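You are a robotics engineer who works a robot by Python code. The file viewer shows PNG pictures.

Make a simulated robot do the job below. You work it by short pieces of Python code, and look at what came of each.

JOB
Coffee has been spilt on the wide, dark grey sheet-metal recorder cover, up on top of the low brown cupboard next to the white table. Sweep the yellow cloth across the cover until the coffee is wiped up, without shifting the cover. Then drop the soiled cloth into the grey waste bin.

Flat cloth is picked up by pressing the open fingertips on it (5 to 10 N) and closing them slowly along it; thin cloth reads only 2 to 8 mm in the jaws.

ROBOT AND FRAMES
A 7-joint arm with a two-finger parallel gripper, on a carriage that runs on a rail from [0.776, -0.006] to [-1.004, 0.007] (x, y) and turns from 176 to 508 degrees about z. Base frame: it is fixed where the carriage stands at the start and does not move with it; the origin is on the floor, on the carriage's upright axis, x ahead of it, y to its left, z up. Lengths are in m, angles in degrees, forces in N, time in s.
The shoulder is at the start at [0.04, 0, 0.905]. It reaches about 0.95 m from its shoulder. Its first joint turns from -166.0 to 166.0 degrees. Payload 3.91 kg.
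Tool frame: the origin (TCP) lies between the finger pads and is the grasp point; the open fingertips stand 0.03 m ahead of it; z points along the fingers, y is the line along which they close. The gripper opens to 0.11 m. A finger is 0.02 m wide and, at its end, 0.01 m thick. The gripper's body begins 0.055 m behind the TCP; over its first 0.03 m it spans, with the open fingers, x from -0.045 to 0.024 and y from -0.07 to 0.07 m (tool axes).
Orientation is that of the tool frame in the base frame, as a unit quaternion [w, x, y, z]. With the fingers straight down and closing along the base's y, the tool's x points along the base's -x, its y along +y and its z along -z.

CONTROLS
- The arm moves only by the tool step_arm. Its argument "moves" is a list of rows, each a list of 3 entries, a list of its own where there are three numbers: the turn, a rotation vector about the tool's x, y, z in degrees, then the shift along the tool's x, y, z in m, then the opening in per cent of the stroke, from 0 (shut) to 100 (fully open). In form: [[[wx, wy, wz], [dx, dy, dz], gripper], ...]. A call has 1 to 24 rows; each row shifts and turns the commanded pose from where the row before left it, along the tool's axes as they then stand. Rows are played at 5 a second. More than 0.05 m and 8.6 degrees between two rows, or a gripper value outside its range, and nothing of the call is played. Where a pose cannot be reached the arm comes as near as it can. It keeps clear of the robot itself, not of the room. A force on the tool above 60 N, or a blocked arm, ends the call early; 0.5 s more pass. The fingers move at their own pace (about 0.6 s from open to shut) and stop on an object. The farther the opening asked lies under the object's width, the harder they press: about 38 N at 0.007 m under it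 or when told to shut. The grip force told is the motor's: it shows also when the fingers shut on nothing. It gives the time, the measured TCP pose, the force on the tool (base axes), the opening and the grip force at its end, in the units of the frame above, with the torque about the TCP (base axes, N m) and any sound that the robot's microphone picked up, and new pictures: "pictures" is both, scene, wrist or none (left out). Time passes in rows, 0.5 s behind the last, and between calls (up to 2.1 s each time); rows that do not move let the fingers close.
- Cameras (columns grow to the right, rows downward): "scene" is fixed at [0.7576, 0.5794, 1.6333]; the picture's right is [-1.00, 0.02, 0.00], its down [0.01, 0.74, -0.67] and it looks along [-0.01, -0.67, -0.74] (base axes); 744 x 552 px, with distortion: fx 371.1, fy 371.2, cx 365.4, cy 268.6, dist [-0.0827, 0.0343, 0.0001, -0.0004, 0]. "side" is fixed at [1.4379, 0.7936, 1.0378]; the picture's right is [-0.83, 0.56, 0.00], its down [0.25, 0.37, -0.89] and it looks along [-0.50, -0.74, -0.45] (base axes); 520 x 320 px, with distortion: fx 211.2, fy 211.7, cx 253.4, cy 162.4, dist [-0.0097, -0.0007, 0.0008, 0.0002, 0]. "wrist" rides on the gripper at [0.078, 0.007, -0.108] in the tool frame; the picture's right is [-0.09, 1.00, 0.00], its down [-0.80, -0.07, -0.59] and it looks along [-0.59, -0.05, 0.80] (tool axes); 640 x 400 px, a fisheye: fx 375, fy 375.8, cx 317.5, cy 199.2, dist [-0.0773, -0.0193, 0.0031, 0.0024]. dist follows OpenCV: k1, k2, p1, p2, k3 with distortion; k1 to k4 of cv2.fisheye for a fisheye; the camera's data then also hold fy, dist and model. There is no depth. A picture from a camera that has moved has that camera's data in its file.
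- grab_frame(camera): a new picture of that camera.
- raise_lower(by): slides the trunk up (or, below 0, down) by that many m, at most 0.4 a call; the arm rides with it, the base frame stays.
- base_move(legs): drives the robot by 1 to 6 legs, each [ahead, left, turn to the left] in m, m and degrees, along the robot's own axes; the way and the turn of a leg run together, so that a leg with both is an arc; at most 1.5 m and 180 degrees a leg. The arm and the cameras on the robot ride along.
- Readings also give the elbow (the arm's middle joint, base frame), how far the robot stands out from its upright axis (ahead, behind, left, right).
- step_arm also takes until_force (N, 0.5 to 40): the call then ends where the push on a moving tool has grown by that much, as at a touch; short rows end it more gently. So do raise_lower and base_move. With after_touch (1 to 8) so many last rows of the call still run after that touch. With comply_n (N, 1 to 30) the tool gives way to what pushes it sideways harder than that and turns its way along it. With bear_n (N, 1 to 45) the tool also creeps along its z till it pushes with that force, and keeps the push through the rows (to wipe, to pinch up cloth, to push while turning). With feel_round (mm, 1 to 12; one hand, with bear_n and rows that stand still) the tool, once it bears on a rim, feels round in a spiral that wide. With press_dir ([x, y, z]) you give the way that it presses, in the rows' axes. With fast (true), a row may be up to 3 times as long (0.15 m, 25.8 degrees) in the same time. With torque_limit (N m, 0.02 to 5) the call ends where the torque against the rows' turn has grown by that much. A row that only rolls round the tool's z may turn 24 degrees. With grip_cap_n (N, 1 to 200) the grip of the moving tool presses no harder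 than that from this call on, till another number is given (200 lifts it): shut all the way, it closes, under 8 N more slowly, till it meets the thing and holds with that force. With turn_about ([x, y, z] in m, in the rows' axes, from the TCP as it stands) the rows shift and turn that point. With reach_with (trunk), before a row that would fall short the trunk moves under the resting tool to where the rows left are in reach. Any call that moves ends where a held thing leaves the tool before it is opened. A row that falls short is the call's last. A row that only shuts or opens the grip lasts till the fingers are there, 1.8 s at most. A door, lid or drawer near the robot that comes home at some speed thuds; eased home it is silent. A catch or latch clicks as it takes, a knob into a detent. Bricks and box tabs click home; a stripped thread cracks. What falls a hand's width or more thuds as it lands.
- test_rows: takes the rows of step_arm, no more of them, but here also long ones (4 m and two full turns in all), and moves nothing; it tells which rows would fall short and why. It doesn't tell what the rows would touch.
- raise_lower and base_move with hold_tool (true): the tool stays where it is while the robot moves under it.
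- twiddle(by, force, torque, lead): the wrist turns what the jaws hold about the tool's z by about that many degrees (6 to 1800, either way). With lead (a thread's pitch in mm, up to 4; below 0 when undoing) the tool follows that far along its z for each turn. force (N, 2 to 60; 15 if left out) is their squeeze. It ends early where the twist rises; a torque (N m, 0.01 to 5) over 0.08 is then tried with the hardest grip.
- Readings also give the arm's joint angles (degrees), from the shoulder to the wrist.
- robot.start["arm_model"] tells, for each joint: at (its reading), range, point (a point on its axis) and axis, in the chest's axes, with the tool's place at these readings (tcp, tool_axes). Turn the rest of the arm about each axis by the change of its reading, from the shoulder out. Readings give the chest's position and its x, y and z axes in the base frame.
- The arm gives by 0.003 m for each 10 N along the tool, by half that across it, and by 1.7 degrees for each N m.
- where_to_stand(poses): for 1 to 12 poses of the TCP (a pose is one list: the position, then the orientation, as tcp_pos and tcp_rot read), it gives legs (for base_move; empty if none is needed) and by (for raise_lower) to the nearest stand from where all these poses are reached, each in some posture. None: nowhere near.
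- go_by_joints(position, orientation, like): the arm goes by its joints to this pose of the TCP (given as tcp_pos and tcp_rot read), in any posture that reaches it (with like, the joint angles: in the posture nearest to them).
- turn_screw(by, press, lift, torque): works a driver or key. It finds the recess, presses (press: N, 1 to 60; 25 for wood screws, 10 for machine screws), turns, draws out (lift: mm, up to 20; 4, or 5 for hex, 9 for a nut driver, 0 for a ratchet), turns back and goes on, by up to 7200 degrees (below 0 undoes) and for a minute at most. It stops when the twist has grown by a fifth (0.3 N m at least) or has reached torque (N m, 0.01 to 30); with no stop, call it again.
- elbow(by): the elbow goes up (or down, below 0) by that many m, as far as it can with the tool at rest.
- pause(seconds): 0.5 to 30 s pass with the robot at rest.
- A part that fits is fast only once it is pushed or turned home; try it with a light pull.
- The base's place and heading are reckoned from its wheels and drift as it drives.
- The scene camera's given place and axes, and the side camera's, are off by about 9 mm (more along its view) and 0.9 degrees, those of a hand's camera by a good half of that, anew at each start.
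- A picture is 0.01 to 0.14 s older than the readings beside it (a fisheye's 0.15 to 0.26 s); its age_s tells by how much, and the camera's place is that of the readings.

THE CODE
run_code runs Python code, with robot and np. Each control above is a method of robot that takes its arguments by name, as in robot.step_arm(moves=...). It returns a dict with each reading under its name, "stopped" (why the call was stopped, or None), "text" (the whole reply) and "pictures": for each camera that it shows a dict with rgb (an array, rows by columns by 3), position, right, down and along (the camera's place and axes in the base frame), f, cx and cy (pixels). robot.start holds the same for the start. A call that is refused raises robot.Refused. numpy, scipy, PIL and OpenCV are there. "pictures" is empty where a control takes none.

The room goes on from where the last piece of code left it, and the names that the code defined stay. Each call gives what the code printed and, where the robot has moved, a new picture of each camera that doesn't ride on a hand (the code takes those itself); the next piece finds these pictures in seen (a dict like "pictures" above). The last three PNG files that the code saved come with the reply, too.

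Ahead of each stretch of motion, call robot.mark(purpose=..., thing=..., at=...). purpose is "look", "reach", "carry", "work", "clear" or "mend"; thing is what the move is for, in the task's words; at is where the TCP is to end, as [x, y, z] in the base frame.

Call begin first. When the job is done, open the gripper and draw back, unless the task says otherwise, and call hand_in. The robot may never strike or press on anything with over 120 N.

Request:
begin()

```text
The code runs in /workdir/runs/start0.
time_s: 0.0
tcp_pos: [0.493, -0.0063, 1.1388]
tcp_rot: [0.0, 0.0, 1.0, 0.0]
contact_force: [-0.3, 0.3, 0.2]
wrist_torque: [-0.01, -0.04, 0.01]
finger_gap: 0.1102
grasp_force: 0.1
joint angles: [-0.1, 9.0, -1.0, 75.8, 0.2, 95.2, -0.9]
elbow: [0.1346, -0.0013, 1.2738]
trunk travel left (down, up): [-0.35, 0.24]
robot x, y, heading: [-0.0027, 0.0001, -0.3]
stands out: [0.987, 1.215, 0.234, 0.209]
chest position: [-0.0013, -0.0003, 0.9051]
chest axes: [[1.0, 0.0, 0.0], [0.0, 1.0, 0.0], [0.0, 0.0, 1.0]]
at 0 s; pictures: scene, side
```

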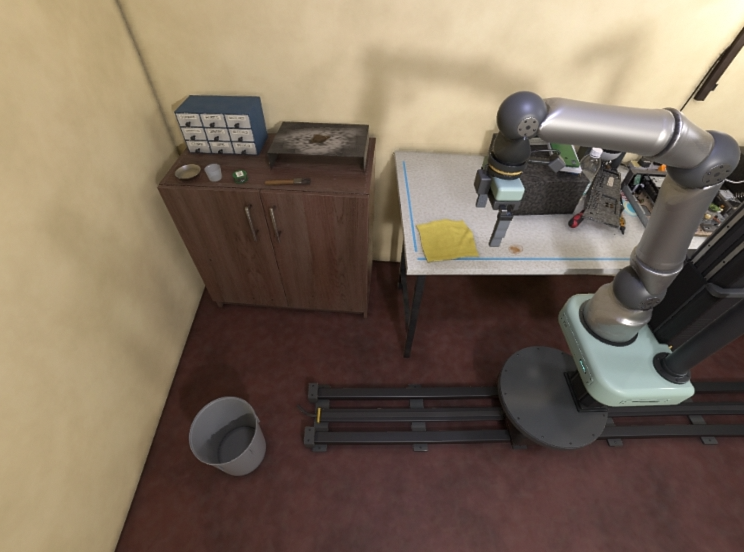

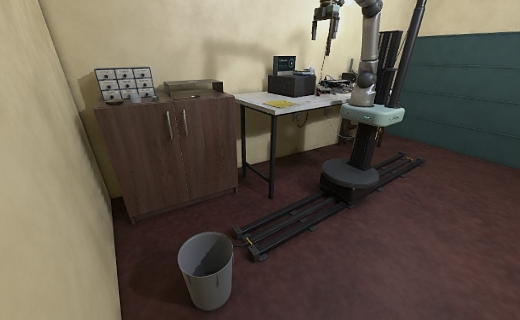

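```python
import cv2, json
from PIL import Image
print(robot.start.keys())
for k,v in robot.start.items():
    if k not in('pictures','text'): print(k, v)
P=robot.start['pictures']
for c in P: print(c,{k:(v if k!='rgb' else v.shape) for k,v in P[c].items()})
def crop(img,box,s,name):
    x0,y0,x1,y1=box
    im=Image.fromarray(img[y0:y1,x0:x1]).resize(((x1-x0)*s,(y1-y0)*s),Image.BICUBIC); im.save(name)
crop(P['scene']['rgb'],(150,80,400,220),5,'a.png')
crop(P['scene']['rgb'],(380,130,600,290),5,'b.png')
crop(P['side']['rgb'],(80,40,360,140),5,'c.png')
```

```text
dict_keys(['stopped', 'text', 'time_s', 'tcp_pos', 'tcp_rot', 'contact_force', 'wrist_torque', 'finger_gap', 'grasp_force', 'joint angles', 'elbow', 'trunk travel left (down, up)', 'robot x, y, heading', 'stands out', 'chest position', 'chest axes', 'pictures', 'arm_model'])
stopped None
time_s 0.0
tcp_pos [0.493, -0.0063, 1.1388]
tcp_rot [0.0, 0.0, 1.0, 0.0]
contact_force [-0.3, 0.3, 0.2]
wrist_torque [-0.01, -0.04, 0.01]
finger_gap 0.1102
grasp_force 0.1
joint angles [-0.1, 9.0, -1.0, 75.8, 0.2, 95.2, -0.9]
elbow [0.1346, -0.0013, 1.2738]
trunk travel left (down, up) [-0.35, 0.24]
robot x, y, heading [-0.0027, 0.0001, -0.3]
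stands out [0.987, 1.215, 0.234, 0.209]
chest position [-0.0013, -0.0003, 0.9051]
chest axes [[1.0, 0.0, 0.0], [0.0, 1.0, 0.0], [0.0, 0.0, 1.0]]
arm_model {'at': [-0.11, 9.01, -1.01, 75.77, 0.17, 95.22, -0.87], 'range': [[-164.0, 164.0], [-84.0, 118.0], [-147.0, 147.0], [2.0, 147.0], [-164.0, 164.0], [-115.0, 115.0], [-172.0, 172.0]], 'point': [[0.04, 0.0, -0.16], [0.04, 0.0, 0.0], [0.0578, 0.0, 0.1126], [0.1368, -0.0005, 0.3694], [0.2481, -0.0021, 0.4175], [0.4918, -0.0058, 0.4398], [0.4918, -0.0057, 0.3698]], 'axis': [[0.0, 0.0, -1.0], [-0.002, 1.0, 0.0], [0.1566, 0.0003, 0.9877], [0.0154, 0.9999, -0.0028], [0.9957, -0.0151, 0.0911], [0.0152, 0.9999, 0.0002], [0.0001, 0.0002, -1.0]], 'slides': [False, False, False, False, False, False, False], 'tcp': [0.4919, -0.0057, 0.2348], 'tool_axes': [[-1.0, 0.0, -0.0001], [0.0, 1.0, 0.0002], [0.0001, 0.0002, -1.0]]}
scene {'position': array([0.7576, 0.5794, 1.6333]), 'right': array([-0.9998,  0.0183,  0.    ]), 'down': array([ 0.0135,  0.7402, -0.6722]), 'along': array([-0.0123, -0.6721, -0.7403]), 'f': 371.1, 'cx': 365.4, 'cy': 268.6, 'fy': 371.2, 'dist': array([-0.0827,  0.0343,  0.0001, -0.0004,  0.    ]), 'model': 'radial', 'age_s': 0.043, 'rgb': (552, 744, 3)}
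wrist {'position': array([ 4.1380e-01, -2.0000e-04,  1.2485e+00]), 'right': array([8.840e-02, 9.961e-01, 5.000e-04]), 'down': array([ 0.8009, -0.0714,  0.5944]), 'along': array([ 0.5921, -0.0522, -0.8042]), 'f': 375.0, 'cx': 317.5, 'cy': 199.2, 'fy': 375.8, 'dist': array([-0.0773, -0.0193,  0.0031,  0.0024]), 'model': 'fisheye', 'age_s': 0.22, 'rgb': (400, 640, 3)}
side {'position': array([1.4379, 0.7936, 1.0378]), 'right': array([-0.8288,  0.5596,  0.    ]), 'down': array([ 0.2522,  0.3735, -0.8927]), 'along': array([-0.4995, -0.7398, -0.4507]), 'f': 211.2, 'cx': 253.4, 'cy': 162.4, 'fy': 211.7, 'dist': array([-0.0097, -0.0007,  0.0008,  0.0002,  0.    ]), 'model': 'radial', 'age_s': 0.04, 'rgb': (320, 520, 3)}
at 0 s; pictures: a.png, b.png, c.png
```

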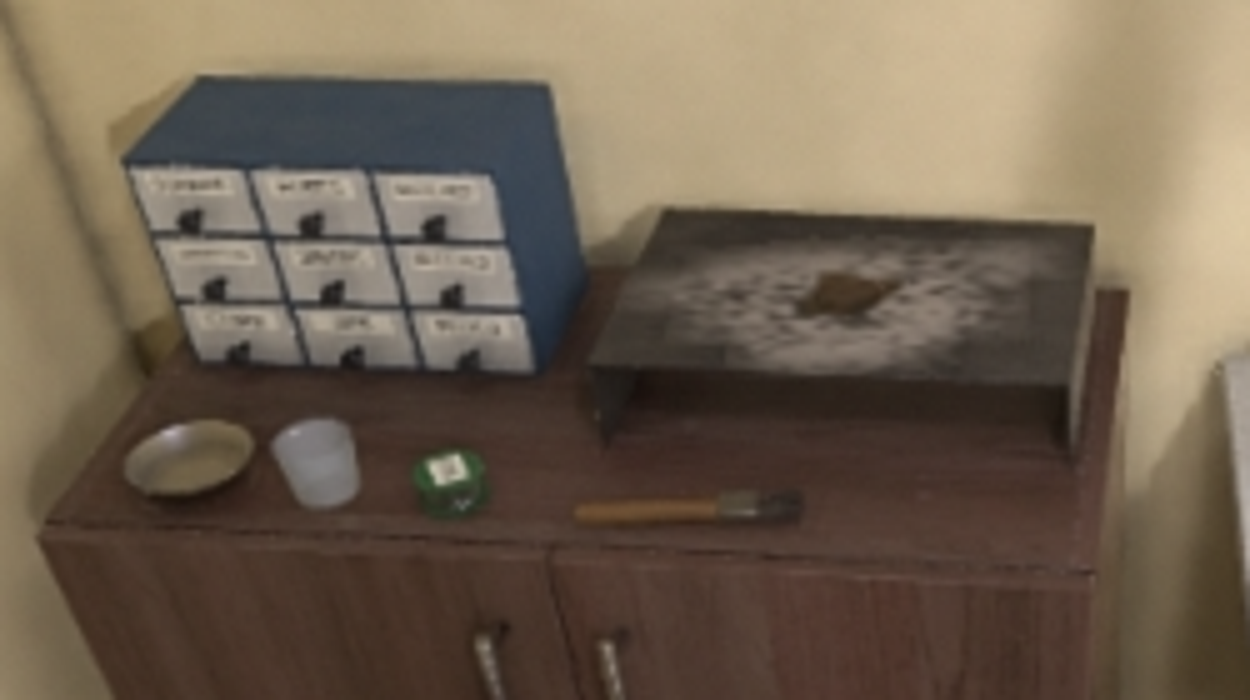

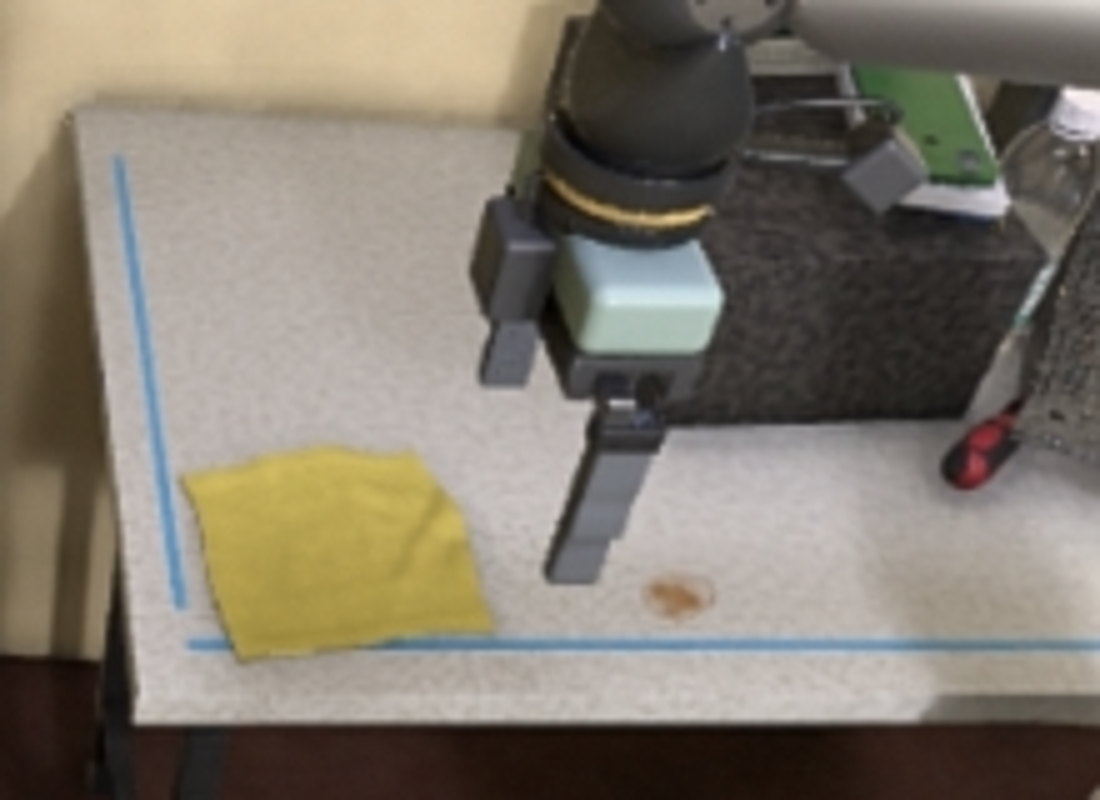

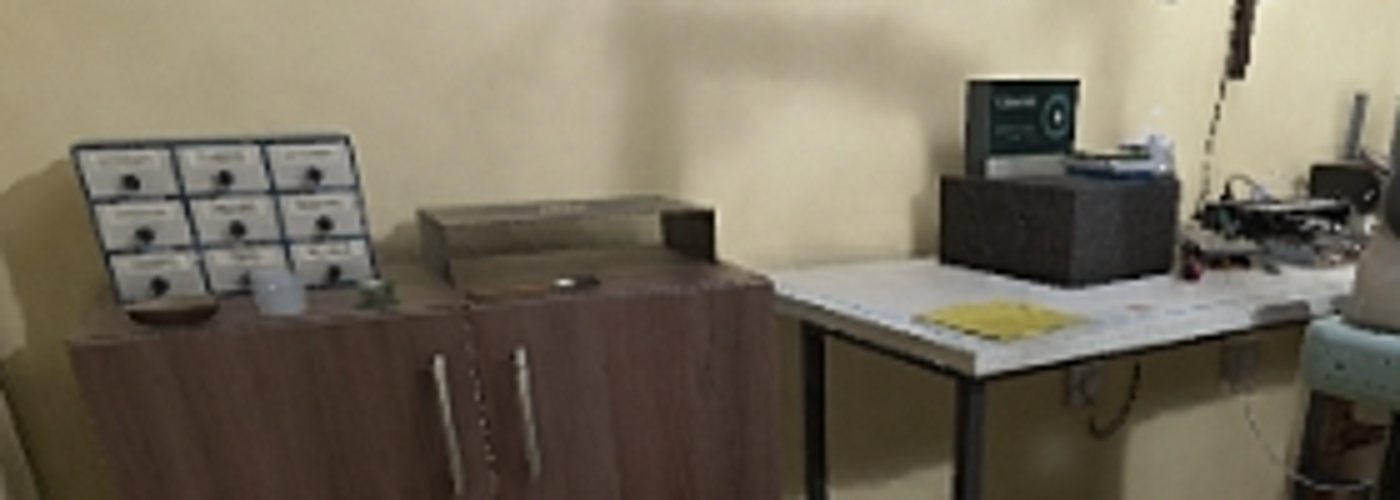

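```python
def ray(c,u,v):
    K=np.array([[c['f'],0,c['cx']],[0,c.get('fy',c['f']),c['cy']],[0,0,1.]])
    p=np.array([[[u,v]]],float)
    if c.get('model')=='fisheye': n=cv2.fisheye.undistortPoints(p,K,np.array(c['dist'],float))[0,0]
    else: n=cv2.undistortPoints(p,K,np.array(c['dist'],float))[0,0]
    d=np.array(c['right'])*n[0]+np.array(c['down'])*n[1]+np.array(c['along'])
    return np.array(c['position']),d/np.linalg.norm(d)
def proj(c,X):
    X=np.atleast_2d(np.array(X,float))-np.array(c['position'])
    Y=np.stack([X@c['right'],X@c['down'],X@c['along']],1)
    K=np.array([[c['f'],0,c['cx']],[0,c.get('fy',c['f']),c['cy']],[0,0,1.]])
    if c.get('model')=='fisheye': return cv2.fisheye.projectPoints(Y[None],np.zeros(3),np.zeros(3),K,np.array(c['dist'],float))[0][0]
    return cv2.projectPoints(Y,np.zeros(3),np.zeros(3),K,np.array(c['dist'],float))[0][:,0]
def tri(*obs):
    A=np.zeros((3,3));b=np.zeros(3);R=[]
    for c,u,v in obs:
        o,d=ray(c,u,v);M=np.eye(3)-np.outer(d,d);A+=M;b+=M@o;R.append((o,M))
    X=np.linalg.solve(A,b)
    return X.round(4),[round(float(np.linalg.norm(M@(X-o))),4) for o,M in R]
def onz(c,u,v,z):
    o,d=ray(c,u,v);return (o+d*(z-o[2])/d[2]).round(4)
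S,D=P['scene'],P['side']
a=lambda x,y:(S,150+x/5-.5,80+y/5-.5)
b=lambda x,y:(S,380+x/5-.5,130+y/5-.5)
c=lambda x,y:(D,80+x/5-.5,40+y/5-.5)
print('cover FL',tri(a(590,362),c(418,210)))
print('cover FR',tri(a(1068,385),c(714,208)))
print('cover BR',tri(a(1095,226),c(660,196)))
print('cover FL foot',tri(a(606,445),c(449,287)))
print('cover FR foot',tri(a(1075,462),c(716,262)))
print('cupb FL',tri(a(42,530),c(70,343)))
print('cupb FR',tri(a(1095,572),c(774,282)))
print('drawers top FL',tri(a(125,160),c(73,145)))
print('drawers top FR',tri(a(497,172),c(349,135)))
print('table FL',tri(b(137,695),c(978,358)))
print('cloth FL',tri(b(240,660),c(1005,340)))
print('cloth FR',tri(b(495,630),c(1085,320)))
print('cloth BL',tri(b(183,478),c(915,318)))
print('box FL bottom',tri(b(665,425),c(1072,287)))
print('bin rim centre',tri((S,223,431),(D,205,254)))
Image.fromarray(P['wrist']['rgb']).save('w.png')
crop(S['rgb'],(170,370,340,490),6,'a.png')
crop(D['rgb'],(160,210,280,320),6,'b.png')
```

```text
cover FL (array([ 1.1137, -0.7117,  0.8913]), [0.0027, 0.0027])
cover FR (array([ 0.7359, -0.6565,  0.8853]), [0.0116, 0.0116])
cover BR (array([ 0.7077, -0.9118,  0.8829]), [0.0143, 0.0143])
cover FL foot (array([ 1.1042, -0.7072,  0.8063]), [0.013, 0.013])
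cover FR foot (array([ 0.7309, -0.6704,  0.8091]), [0.0111, 0.0111])
cupb FL (array([ 1.5228, -0.6034,  0.8075]), [0.0162, 0.0162])
cupb FR (array([ 0.716 , -0.5322,  0.8006]), [0.0152, 0.0152])
drawers top FL (array([ 1.4712, -0.841 ,  0.9889]), [0.0169, 0.0169])
drawers top FR (array([ 1.172 , -0.8077,  0.9884]), [0.0128, 0.0128])
table FL (array([ 0.6019, -0.2206,  0.7376]), [0.0103, 0.0103])
cloth FL (array([ 0.5339, -0.2464,  0.7452]), [0.0076, 0.0076])
cloth FR (array([ 0.359 , -0.2762,  0.7442]), [0.0039, 0.0039])
cloth BL (array([ 0.5506, -0.4218,  0.7478]), [0.01, 0.01])
box FL bottom (array([ 0.1767, -0.4925,  0.7415]), [0.0045, 0.0045])
bin rim centre (array([1.2582, 0.1318, 0.2657]), [0.0099, 0.0099])
at 0 s; pictures: w.png, a.png, b.png
```

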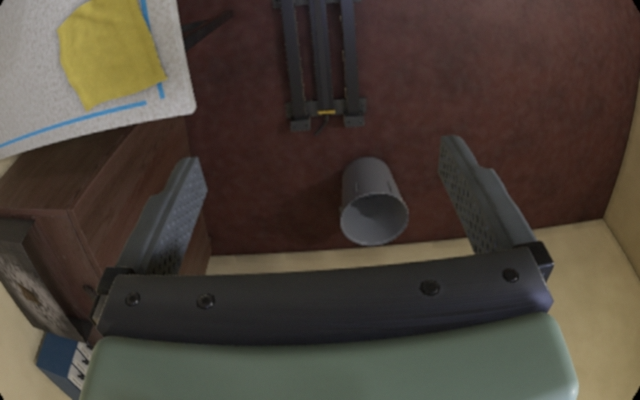

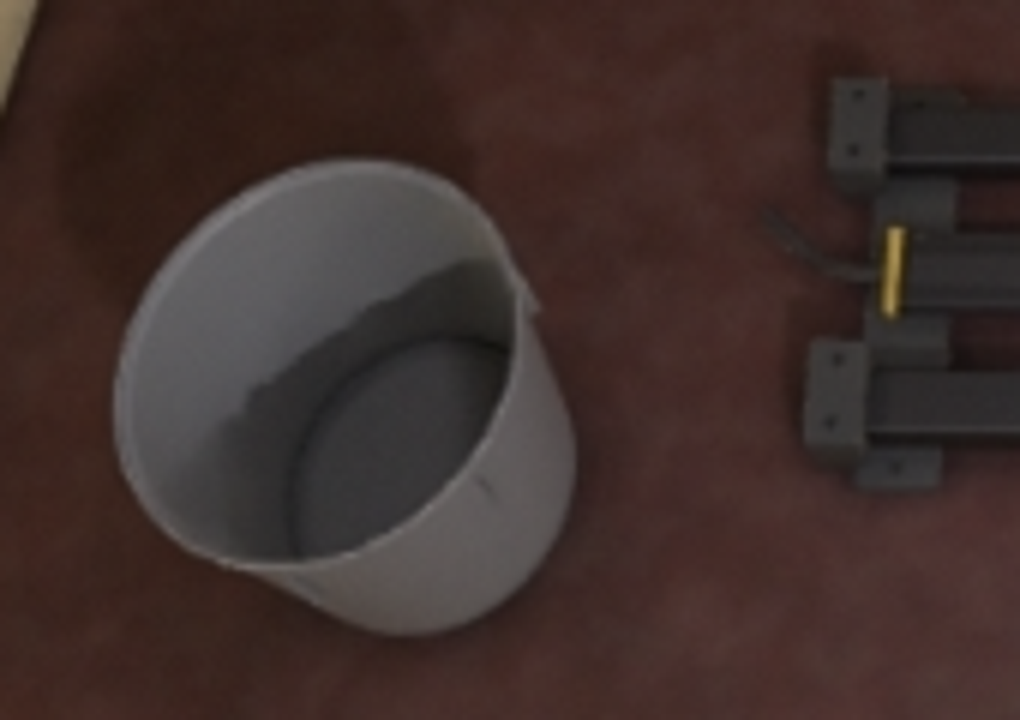

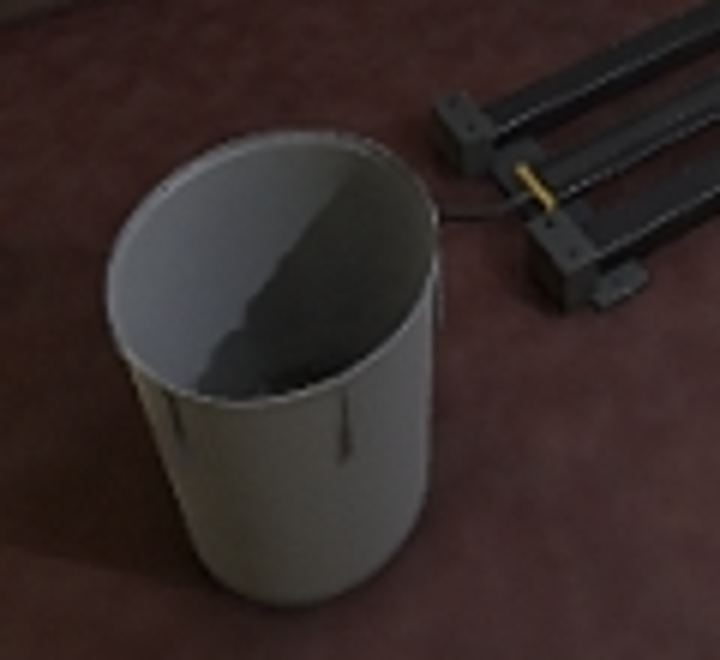

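```python
W=P['wrist']
crop(W['rgb'],(0,0,240,170),5,'a.png')
crop(W['rgb'],(0,180,200,400),5,'b.png')
crop(W['rgb'],(270,80,430,260),5,'c.png')
```

```text
at 0 s; pictures: a.png, b.png, c.png
```

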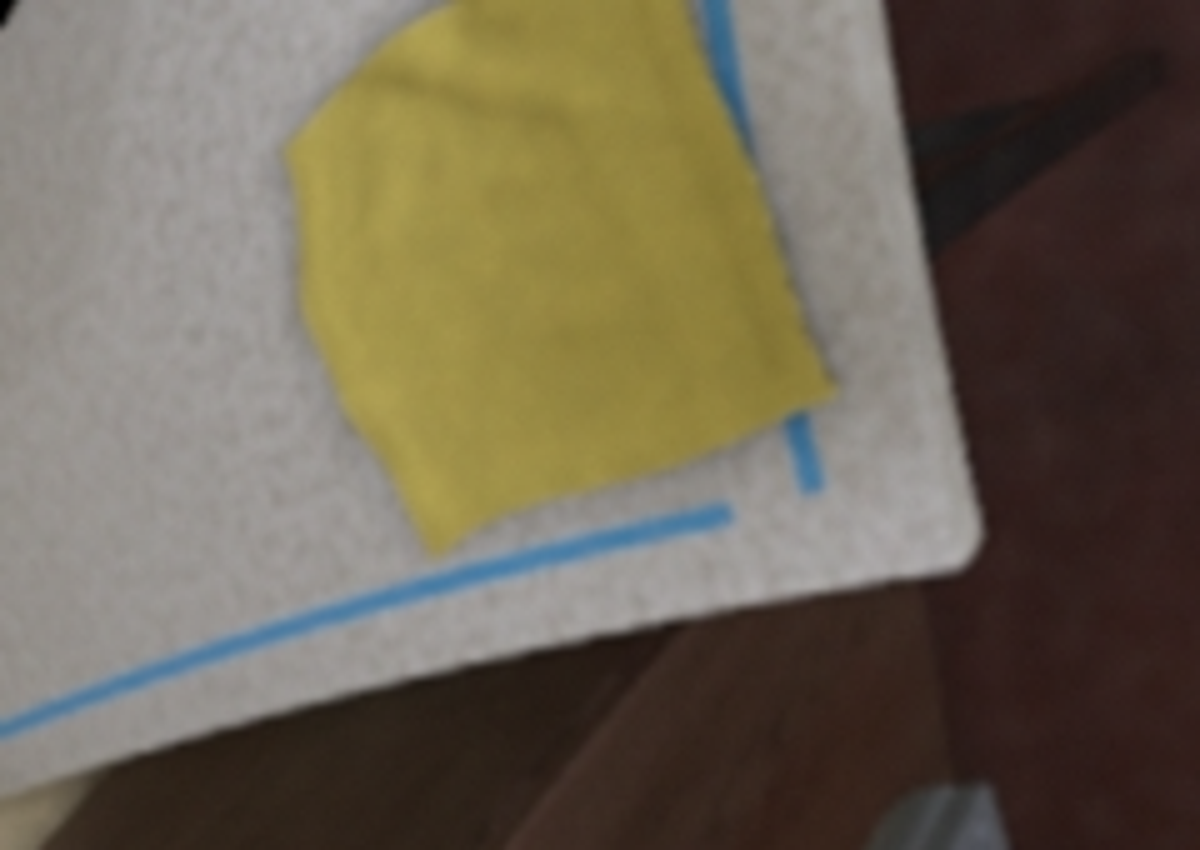

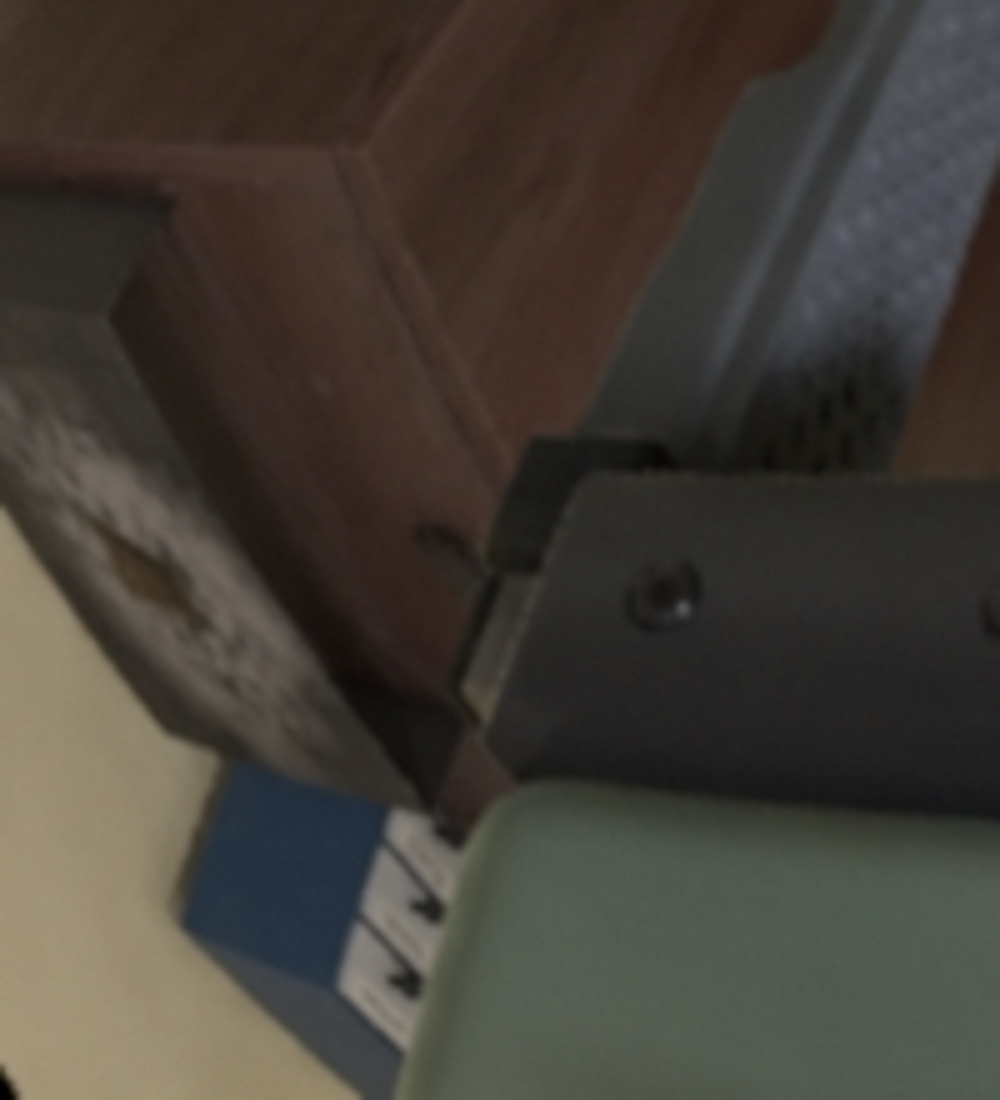

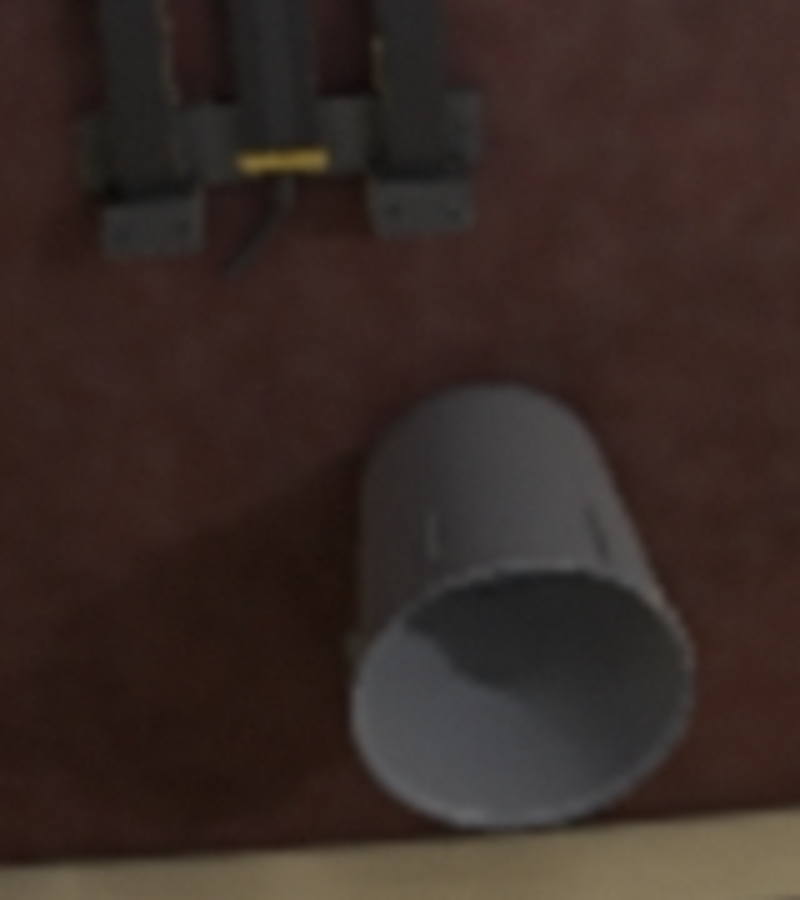

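```python
from scipy.optimize import least_squares
from scipy.spatial.transform import Rotation as Rot
wa=lambda x,y:(W,x/5-.5,y/5-.5)
wb=lambda x,y:(W,x/5-.5,180+y/5-.5)
wc=lambda x,y:(W,270+x/5-.5,80+y/5-.5)
s6=lambda x,y:(S,170+x/6-.5,370+y/6-.5)
d6=lambda x,y:(D,160+x/6-.5,210+y/6-.5)
obs={
'covFL':[a(590,362),c(418,210),wb(428,808)],
'covFR':[a(1068,385),c(714,208),wb(110,318)],
'covBR':[a(1095,226),c(660,196)],
'covBL':[a(665,210),wb(168,730)],
'covFRfoot':[a(1075,462),c(716,262),wb(175,203)],
'cupFL':[a(42,535),c(70,343)],
'cupFR':[a(1093,578),c(774,282),wb(368,148)],
'drTFL':[a(125,160),c(73,145)],
'drTFR':[a(497,172),c(349,135),wb(338,988)],
'drTBR':[a(549,84),wb(183,922)],
'tabFL':[b(137,695),c(978,358),wa(985,562)],
'clFL':[b(240,660),c(1005,340),wa(838,394)],
'clBL':[b(183,478),c(915,318),wa(436,558)],
'clBR':[b(415,452),wa(285,152)],
'tape1':[b(181,608),wa(732,514)],
'tape2':[b(190,644),wa(813,493)],
'stain':[a(843,294),wb(143,572)],
'yel':[s6(893,272),d6(535,186),wc(284,160)],
'bin':[s6(318,362),d6(272,268),wc(522,695)],
}
cams={id(S):0,id(D):1,id(W):2};CL=[S,D,W]
def adj(cam,p):
    R=Rot.from_rotvec(p[:3]).as_matrix();o=dict(cam)
    for k in('right','down','along'):o[k]=R@np.array(cam[k])
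    o['position']=np.array(cam['position'])+p[3:6];return o
names=list(obs)
X0=np.array([tri(*obs[n])[0] for n in names])
def res(p):
    C=[adj(CL[i],p[6*i:6*i+6]) for i in range(3)];X=p[18:].reshape(-1,3);r=[]
    for n,x in zip(names,X):
        for cam,u,v in obs[n]:
            r+=list((proj(C[cams[id(cam)]],x)[0]-[u,v])/(0.7 if n not in('bin','stain') else 2))
    for i,s in enumerate([1,1,.55]):
        r+=list(p[6*i:6*i+3]/np.radians(.55*s))+list(p[6*i+3:6*i+6]/(.006*s))
    Z=dict(zip(names,X[:,2]))
    for n in('covFR','covBR','covBL','stain'):r.append((Z[n]-Z['covFL'])/.001)
    for n in('tape1','tape2'):r.append((Z[n]-Z['tabFL'])/.001)
    r.append((Z['cupFL']-Z['cupFR'])/.001);r.append((Z['drTFL']-Z['drTFR'])/.001);r.append((Z['drTBR']-Z['drTFR'])/.001)
    return np.array(r)
sol=least_squares(res,np.r_[np.zeros(18),X0.ravel()],loss='soft_l1')
print(sol.cost,np.degrees(sol.x[:18].reshape(3,6)[:,:3]).round(2),sol.x[:18].reshape(3,6)[:,3:].round(4))
for n,x in zip(names,sol.x[18:].reshape(-1,3)):print(n,x.round(3))
S2,D2,W2=[adj(CL[i],sol.x[6*i:6*i+6]) for i in range(3)]
PT=dict(zip(names,sol.x[18:].reshape(-1,3)))
zc=PT['covFL'][2]
def topview(cam,img,z,x0,x1,y0,y1,ppm=2500):
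    xs=np.arange(x1,x0,-1/ppm);ys=np.arange(y0,y1,1/ppm)
    G=np.stack(np.meshgrid(xs,ys),-1).reshape(-1,2)
    uv=proj(cam,np.c_[G,np.full(len(G),z)]).reshape(len(ys),len(xs),2).astype(np.float32)
    out=cv2.remap(img,uv[...,0],uv[...,1],cv2.INTER_CUBIC)
    out=np.ascontiguousarray(out)
    for x in np.arange(np.ceil(x0*20)/20,x1,.05):
        i=int((x1-x)*ppm);cv2.line(out,(i,0),(i,12),(255,0,0),1);cv2.putText(out,'%.2f'%x,(i-18,26),0,.45,(255,0,0),1)
    for y in np.arange(np.ceil(y0*20)/20,y1,.05):
        j=int((y-y0)*ppm);cv2.line(out,(0,j),(12,j),(255,0,0),1);cv2.putText(out,'%.2f'%y,(14,j+4),0,.45,(255,0,0),1)
    return out
Image.fromarray(topview(S2,S['rgb'],zc,.68,1.16,-.98,-.62)).save('a.png')
Image.fromarray(topview(W2,W['rgb'],zc,.68,1.16,-.98,-.62)).save('b.png')
Image.fromarray(topview(S2,S['rgb'],PT['tabFL'][2]+.002,.3,.64,-.5,-.18)).save('c.png')
```

```text
24.58967848308161 [[ 0.4   0.38  0.47]
 [ 0.12 -0.15  0.52]
 [ 0.02 -0.26 -0.05]] [[ 0.0035 -0.0076 -0.0248]
 [ 0.0025  0.0012 -0.0021]
 [-0.0018  0.0011  0.0034]]
covFL [ 1.114 -0.687  0.87 ]
covFR [ 0.753 -0.646  0.871]
covBR [ 0.728 -0.892  0.87 ]
covBL [ 1.092 -0.926  0.87 ]
covFRfoot [ 0.748 -0.647  0.8  ]
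cupFL [ 1.527 -0.578  0.793]
cupFR [ 0.735 -0.504  0.793]
drTFL [ 1.479 -0.814  0.973]
drTFR [ 1.184 -0.784  0.973]
drTBR [ 1.173 -0.941  0.973]
tabFL [ 0.614 -0.208  0.73 ]
clFL [ 0.546 -0.241  0.735]
clBL [ 0.567 -0.415  0.739]
clBR [ 0.397 -0.439  0.742]
tape1 [ 0.58  -0.292  0.73 ]
tape2 [ 0.578 -0.26   0.73 ]
stain [ 0.929 -0.785  0.87 ]
yel [ 0.946 -0.013  0.013]
bin [1.263 0.127 0.244]
at 0 s; pictures: a.png, b.png, c.png
```

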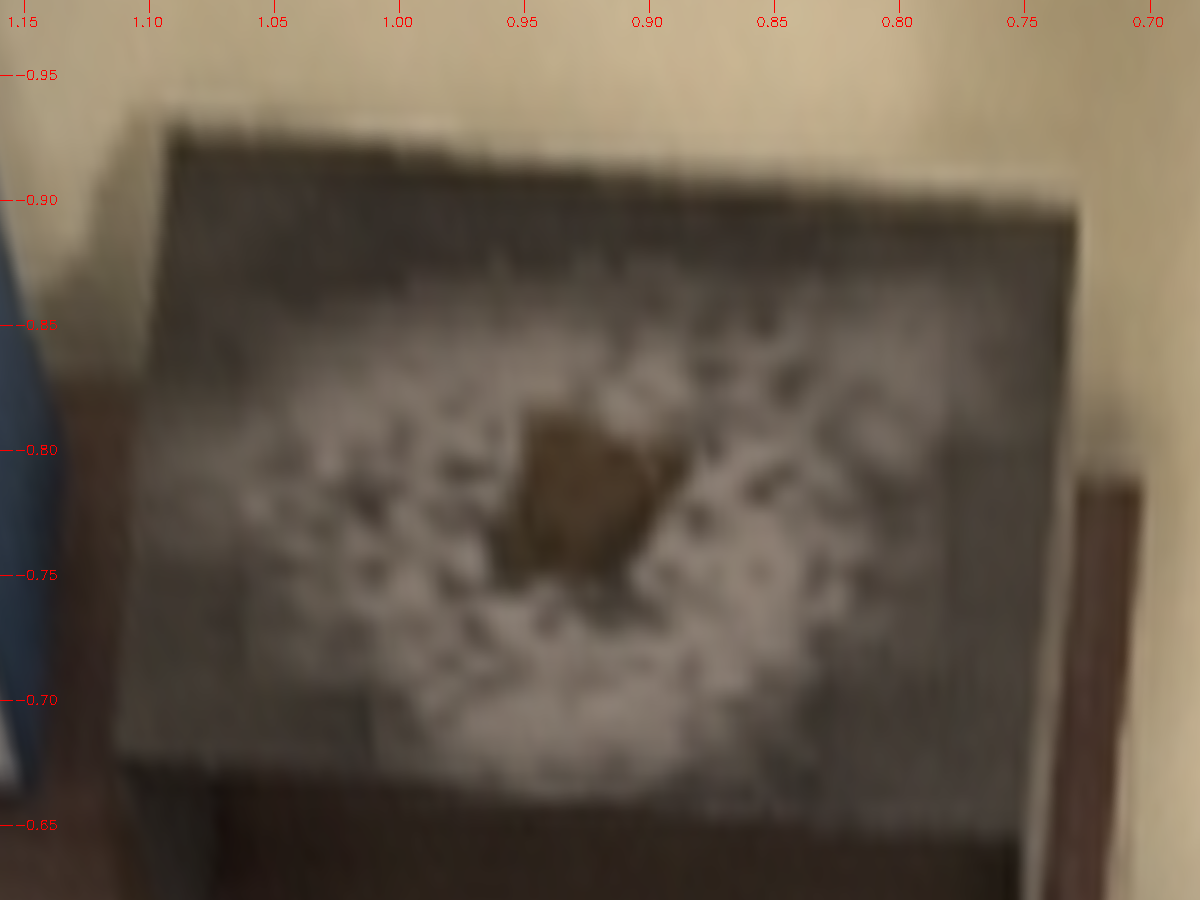

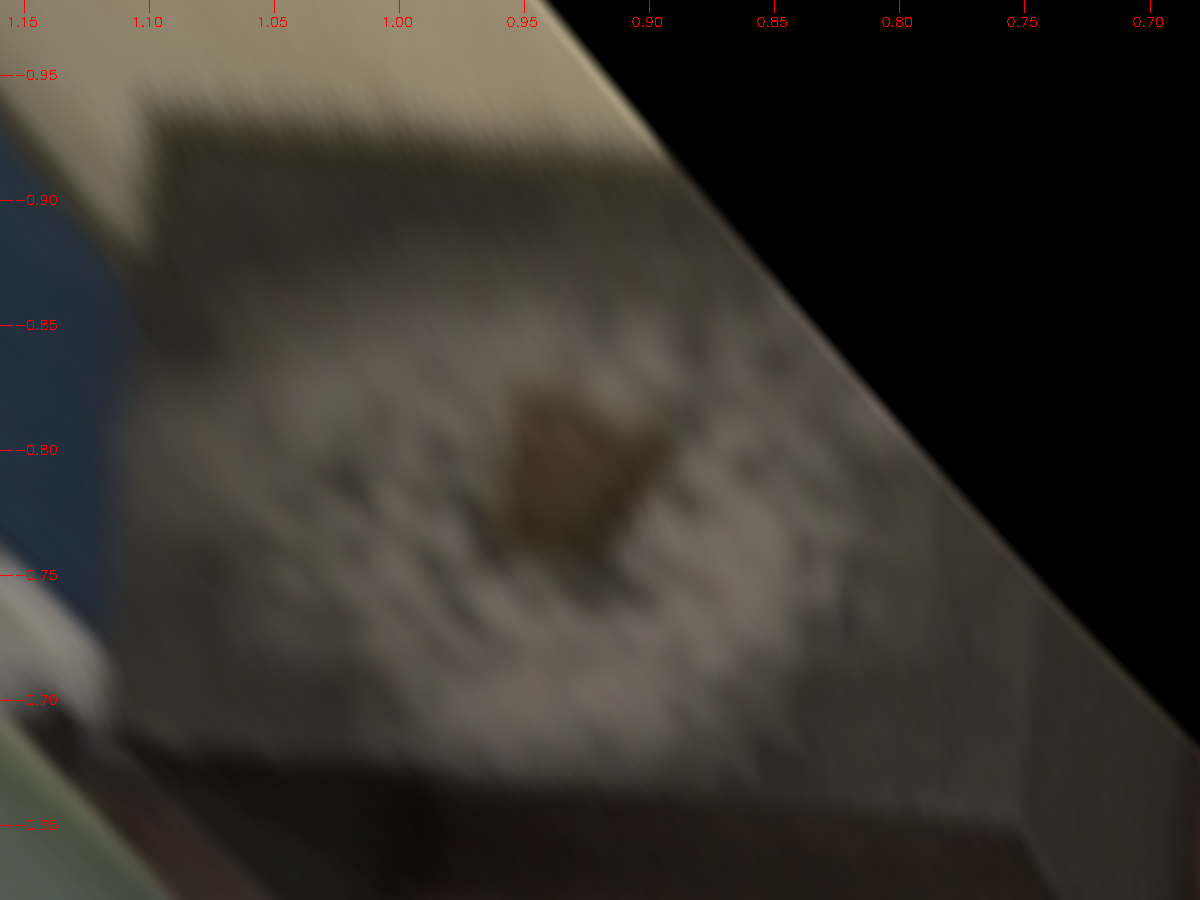

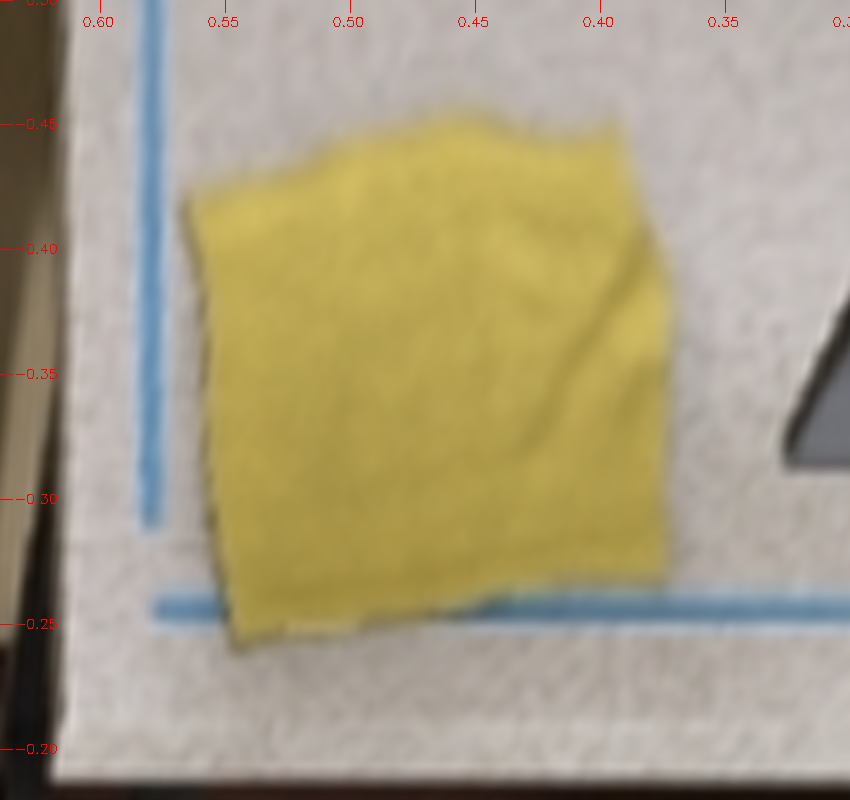

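```python
R0=Rot.from_quat([0,1,0,0])  # xyzw: fingers down
def ori(yaw,tilt=0):
    # yaw about base z; tilt leans the fingers outward (along the yaw direction)
    return Rot.from_euler('z',yaw,degrees=True)*Rot.from_euler('y',-tilt,degrees=True)*R0
def q(R):
    x,y,z,w=R.as_quat();return [float(w),float(x),float(y),float(z)]
def RQ(qq): return Rot.from_quat([qq[1],qq[2],qq[3],qq[0]])
print(ori(-80,30).as_matrix().round(2))
for tilt in(20,25,30,35):
    R=ori(-80,tilt);z=R.as_matrix()[:,2]
    poses=[list(map(float,np.array([x,y,.875])-.03*z))+q(R) for x in(.84,1.0) for y in(-.74,-.83)]
    r=robot.where_to_stand(poses=poses);print(tilt,r['text'] if r else r)
# chest outline
crop(S['rgb'],(480,250,744,460),4,'a.png')
crop(D['rgb'],(300,0,460,220),5,'b.png')
```

```text
[[-0.15  0.98  0.09]
 [ 0.85  0.17 -0.49]
 [-0.5   0.   -0.87]]
20 legs: None
by: None
25 legs: None
by: None
30 legs: [[0.7802, -0.0057, 0.0], [0.0, 0.0, -60.0]]
by: 0.1
35 legs: [[0.7802, -0.0057, 0.0], [0.0, 0.0, -30.0]]
by: 0.1
at 0 s; pictures: scene, side, a.png, b.png
```

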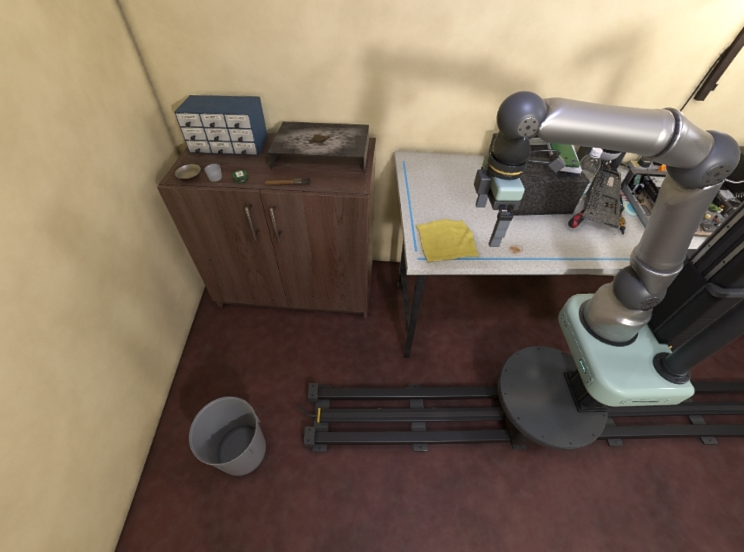

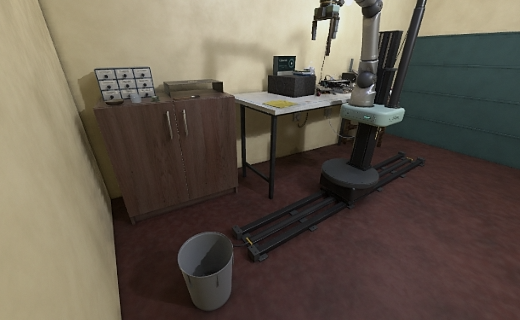

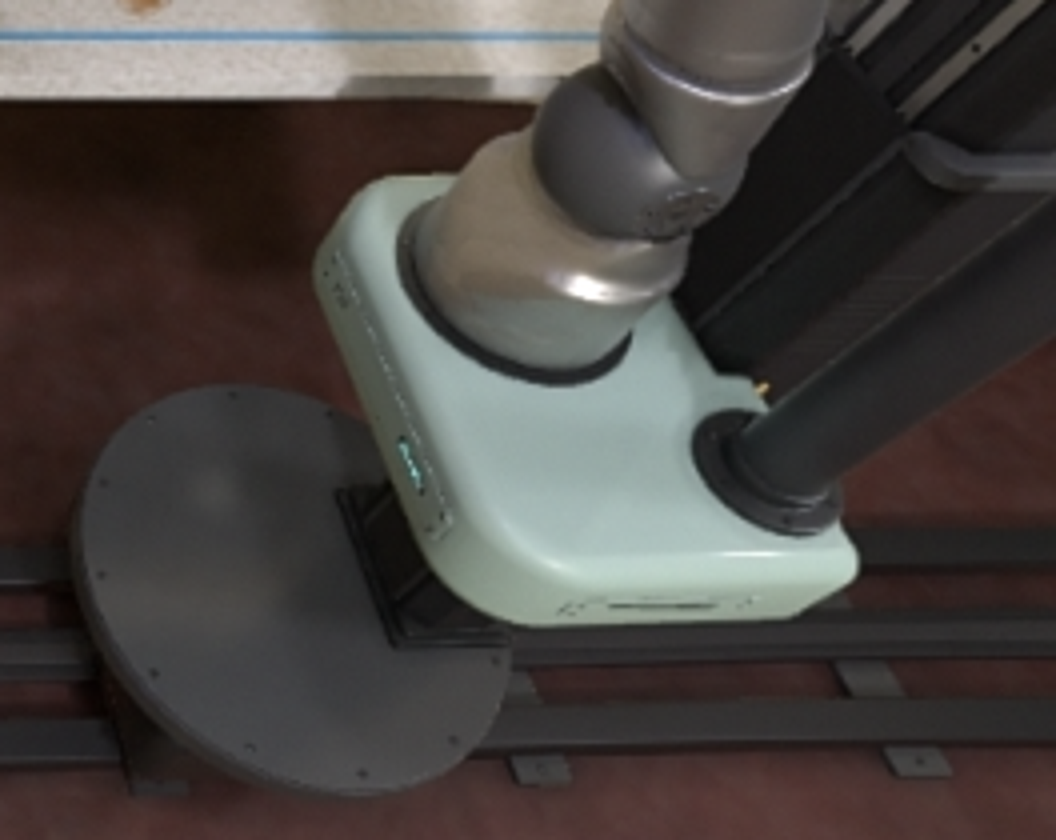

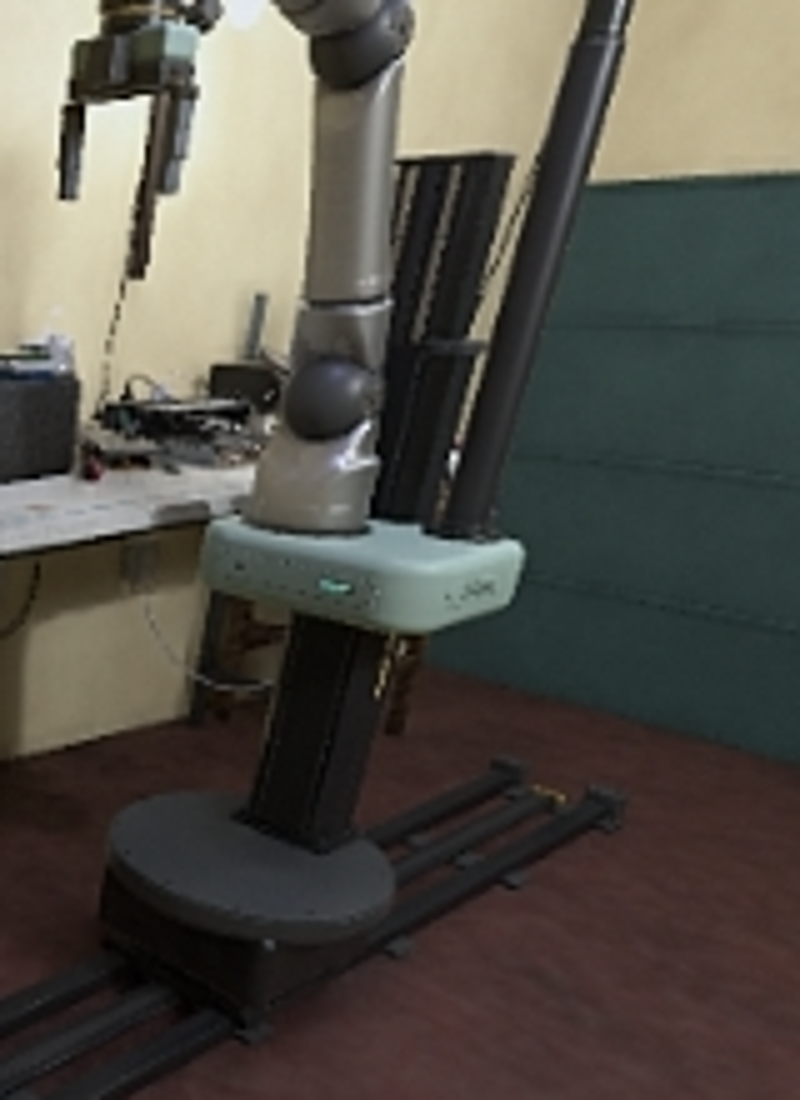

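```python
from scipy.spatial.transform import Slerp
from scipy.interpolate import CubicSpline
last=robot.start
def cur(): return np.array(last['tcp_pos'],float),RQ(last['tcp_rot'])
def rows_from(poses,grips,p0=None,Ra=None):
    if p0 is None: p0,Ra=cur()
    rows=[]
    for (p,R),g in zip(poses,grips):
        rows.append([[float(v) for v in np.degrees((Ra.inv()*R).as_rotvec())],[float(v) for v in Ra.inv().apply(np.array(p)-p0)],float(g)])
        p0,Ra=np.array(p),R
    return rows
def curve(ctrl,R1,n,g0,g1,rot_end=1.0):
    # Bezier from the present pose through control points, eased at both ends
    p0,Ra=cur();C=[p0]+[np.array(c,float) for c in ctrl]
    def bez(t):
        Q=list(C)
        while len(Q)>1:Q=[(1-t)*Q[i]+t*Q[i+1] for i in range(len(Q)-1)]
        return Q[0]
    T=np.linspace(0,1,400);B=np.array([bez(t) for t in T]);L=np.r_[0,np.cumsum(np.linalg.norm(np.diff(B,axis=0),axis=1))]
    v=np.minimum(1,np.minimum(np.arange(1,n+1),np.arange(n,0,-1))/3.);s=np.cumsum(v)/v.sum()
    sl=Slerp([0,1],Rot.concatenate([Ra,R1]))
    poses=[(np.array([np.interp(x*L[-1],L,B[:,k]) for k in range(3)]),sl(min(1,x/rot_end))) for x in s]
    return rows_from(poses,[g0+(g1-g0)*min(1,x/rot_end) for x in s])
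def show(r):
    global last;last=r
    print(r['text'])
def chk(rows):
    print('max step',max(np.linalg.norm(r[1]) for r in rows).round(4),'max turn',max(np.linalg.norm(r[0]) for r in rows).round(2))
    print(robot.test_rows(moves=rows)['text'])
rows=curve([(0.47,-0.33,1.0),(0.467,-0.345,0.82)],ori(8),15,100,68)
chk(rows)
robot.mark(purpose='reach',thing='yellow cloth',at=[0.467,-0.345,0.765])
r=robot.step_arm(moves=rows,pictures='wrist');show(r)
Wa=r['pictures']['wrist'];Image.fromarray(Wa['rgb']).resize((1280,800),Image.BICUBIC).save('w.png')
```

```text
max step 0.0375 max turn 0.62
every row is in reach
time_s: 3.6
tcp_pos: [0.4666, -0.3445, 0.8216]
tcp_rot: [-0.001, -0.069, 0.998, 0.0]
contact_force: [-0.7, 0.0, 0.2]
wrist_torque: [-0.03, -0.02, -0.01]
finger_gap: 0.0746
grasp_force: 0.1
joint angles: [30.7, 32.6, -11.3, 93.6, 7.4, 54.5, -52.6]
elbow: [0.2382, -0.1261, 1.2049]
joints allow a turn about the tool's z of: [260.0, -170.0]
trunk travel left (down, up): [-0.35, 0.24]
robot x, y, heading: [-0.0027, 0.0001, -0.3]
stands out: [0.987, 1.215, 0.234, 0.404]
chest position: [-0.0013, -0.0003, 0.9051]
chest axes: [[1.0, 0.0, 0.0], [0.0, 1.0, 0.0], [0.0, 0.0, 1.0]]
at 4 s; pictures: scene, side, w.png
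```

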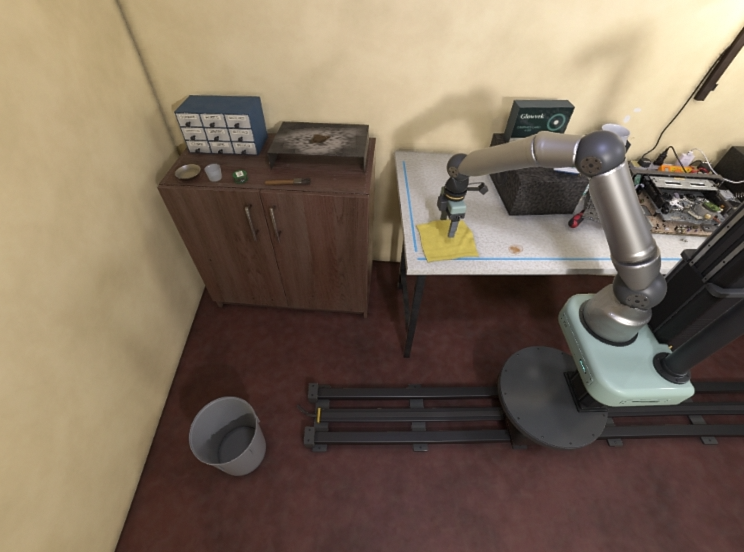

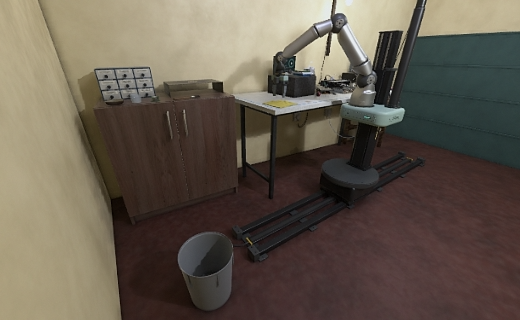

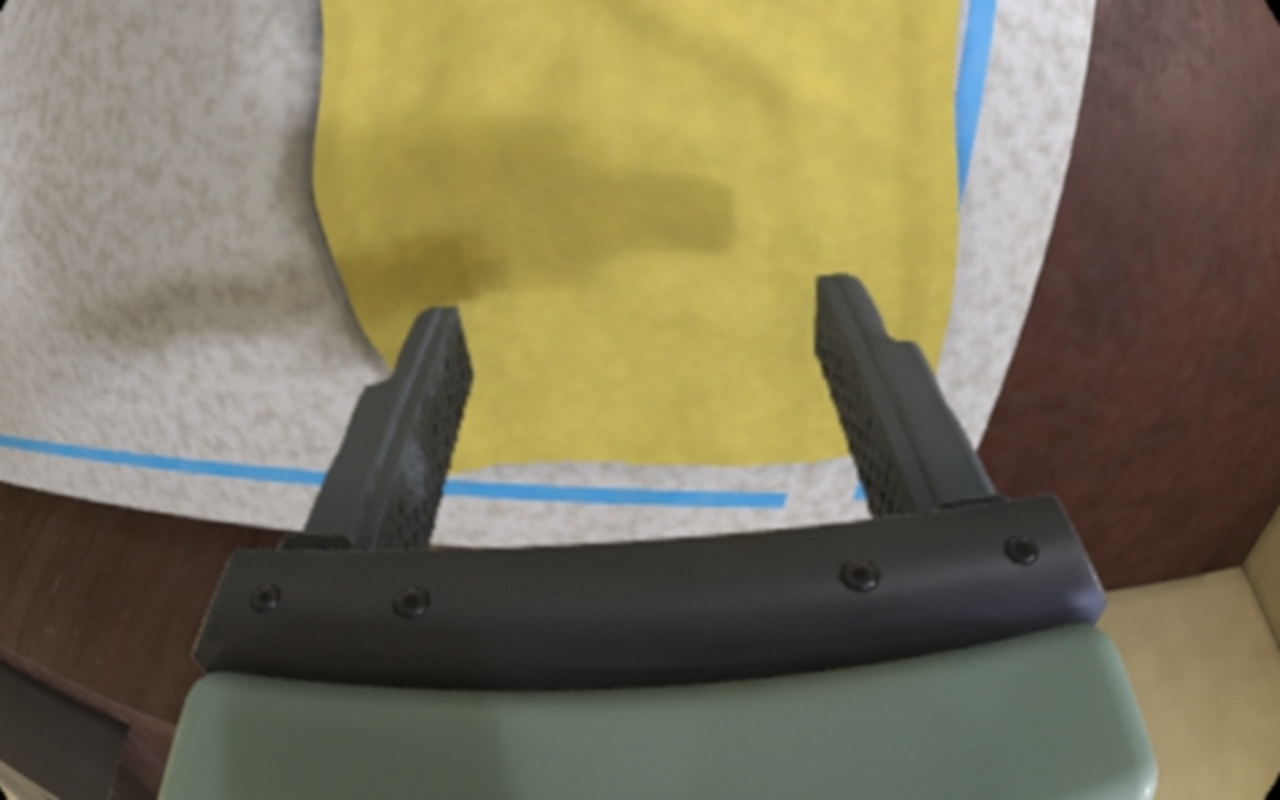

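```python
print(tri((Wa,786/2-.5,500/2-.5),wa(732,514)))
print(tri((Wa,786/2-.5,500/2-.5),(S2,380+181/5-.5,130+608/5-.5)))
im=topview(Wa,Wa['rgb'],.737,.3,.64,-.5,-.18)
cv2.circle(im,(int((.64-.4666)*2500),int((-.3445+.5)*2500)),6,(255,0,0),2)
Image.fromarray(im).save('a.png')
```

```text
(array([ 0.5753, -0.2863,  0.7362]), [0.0018, 0.0018])
(array([ 0.5784, -0.286 ,  0.7337]), [0.0026, 0.0026])
at 4 s; pictures: a.png
```

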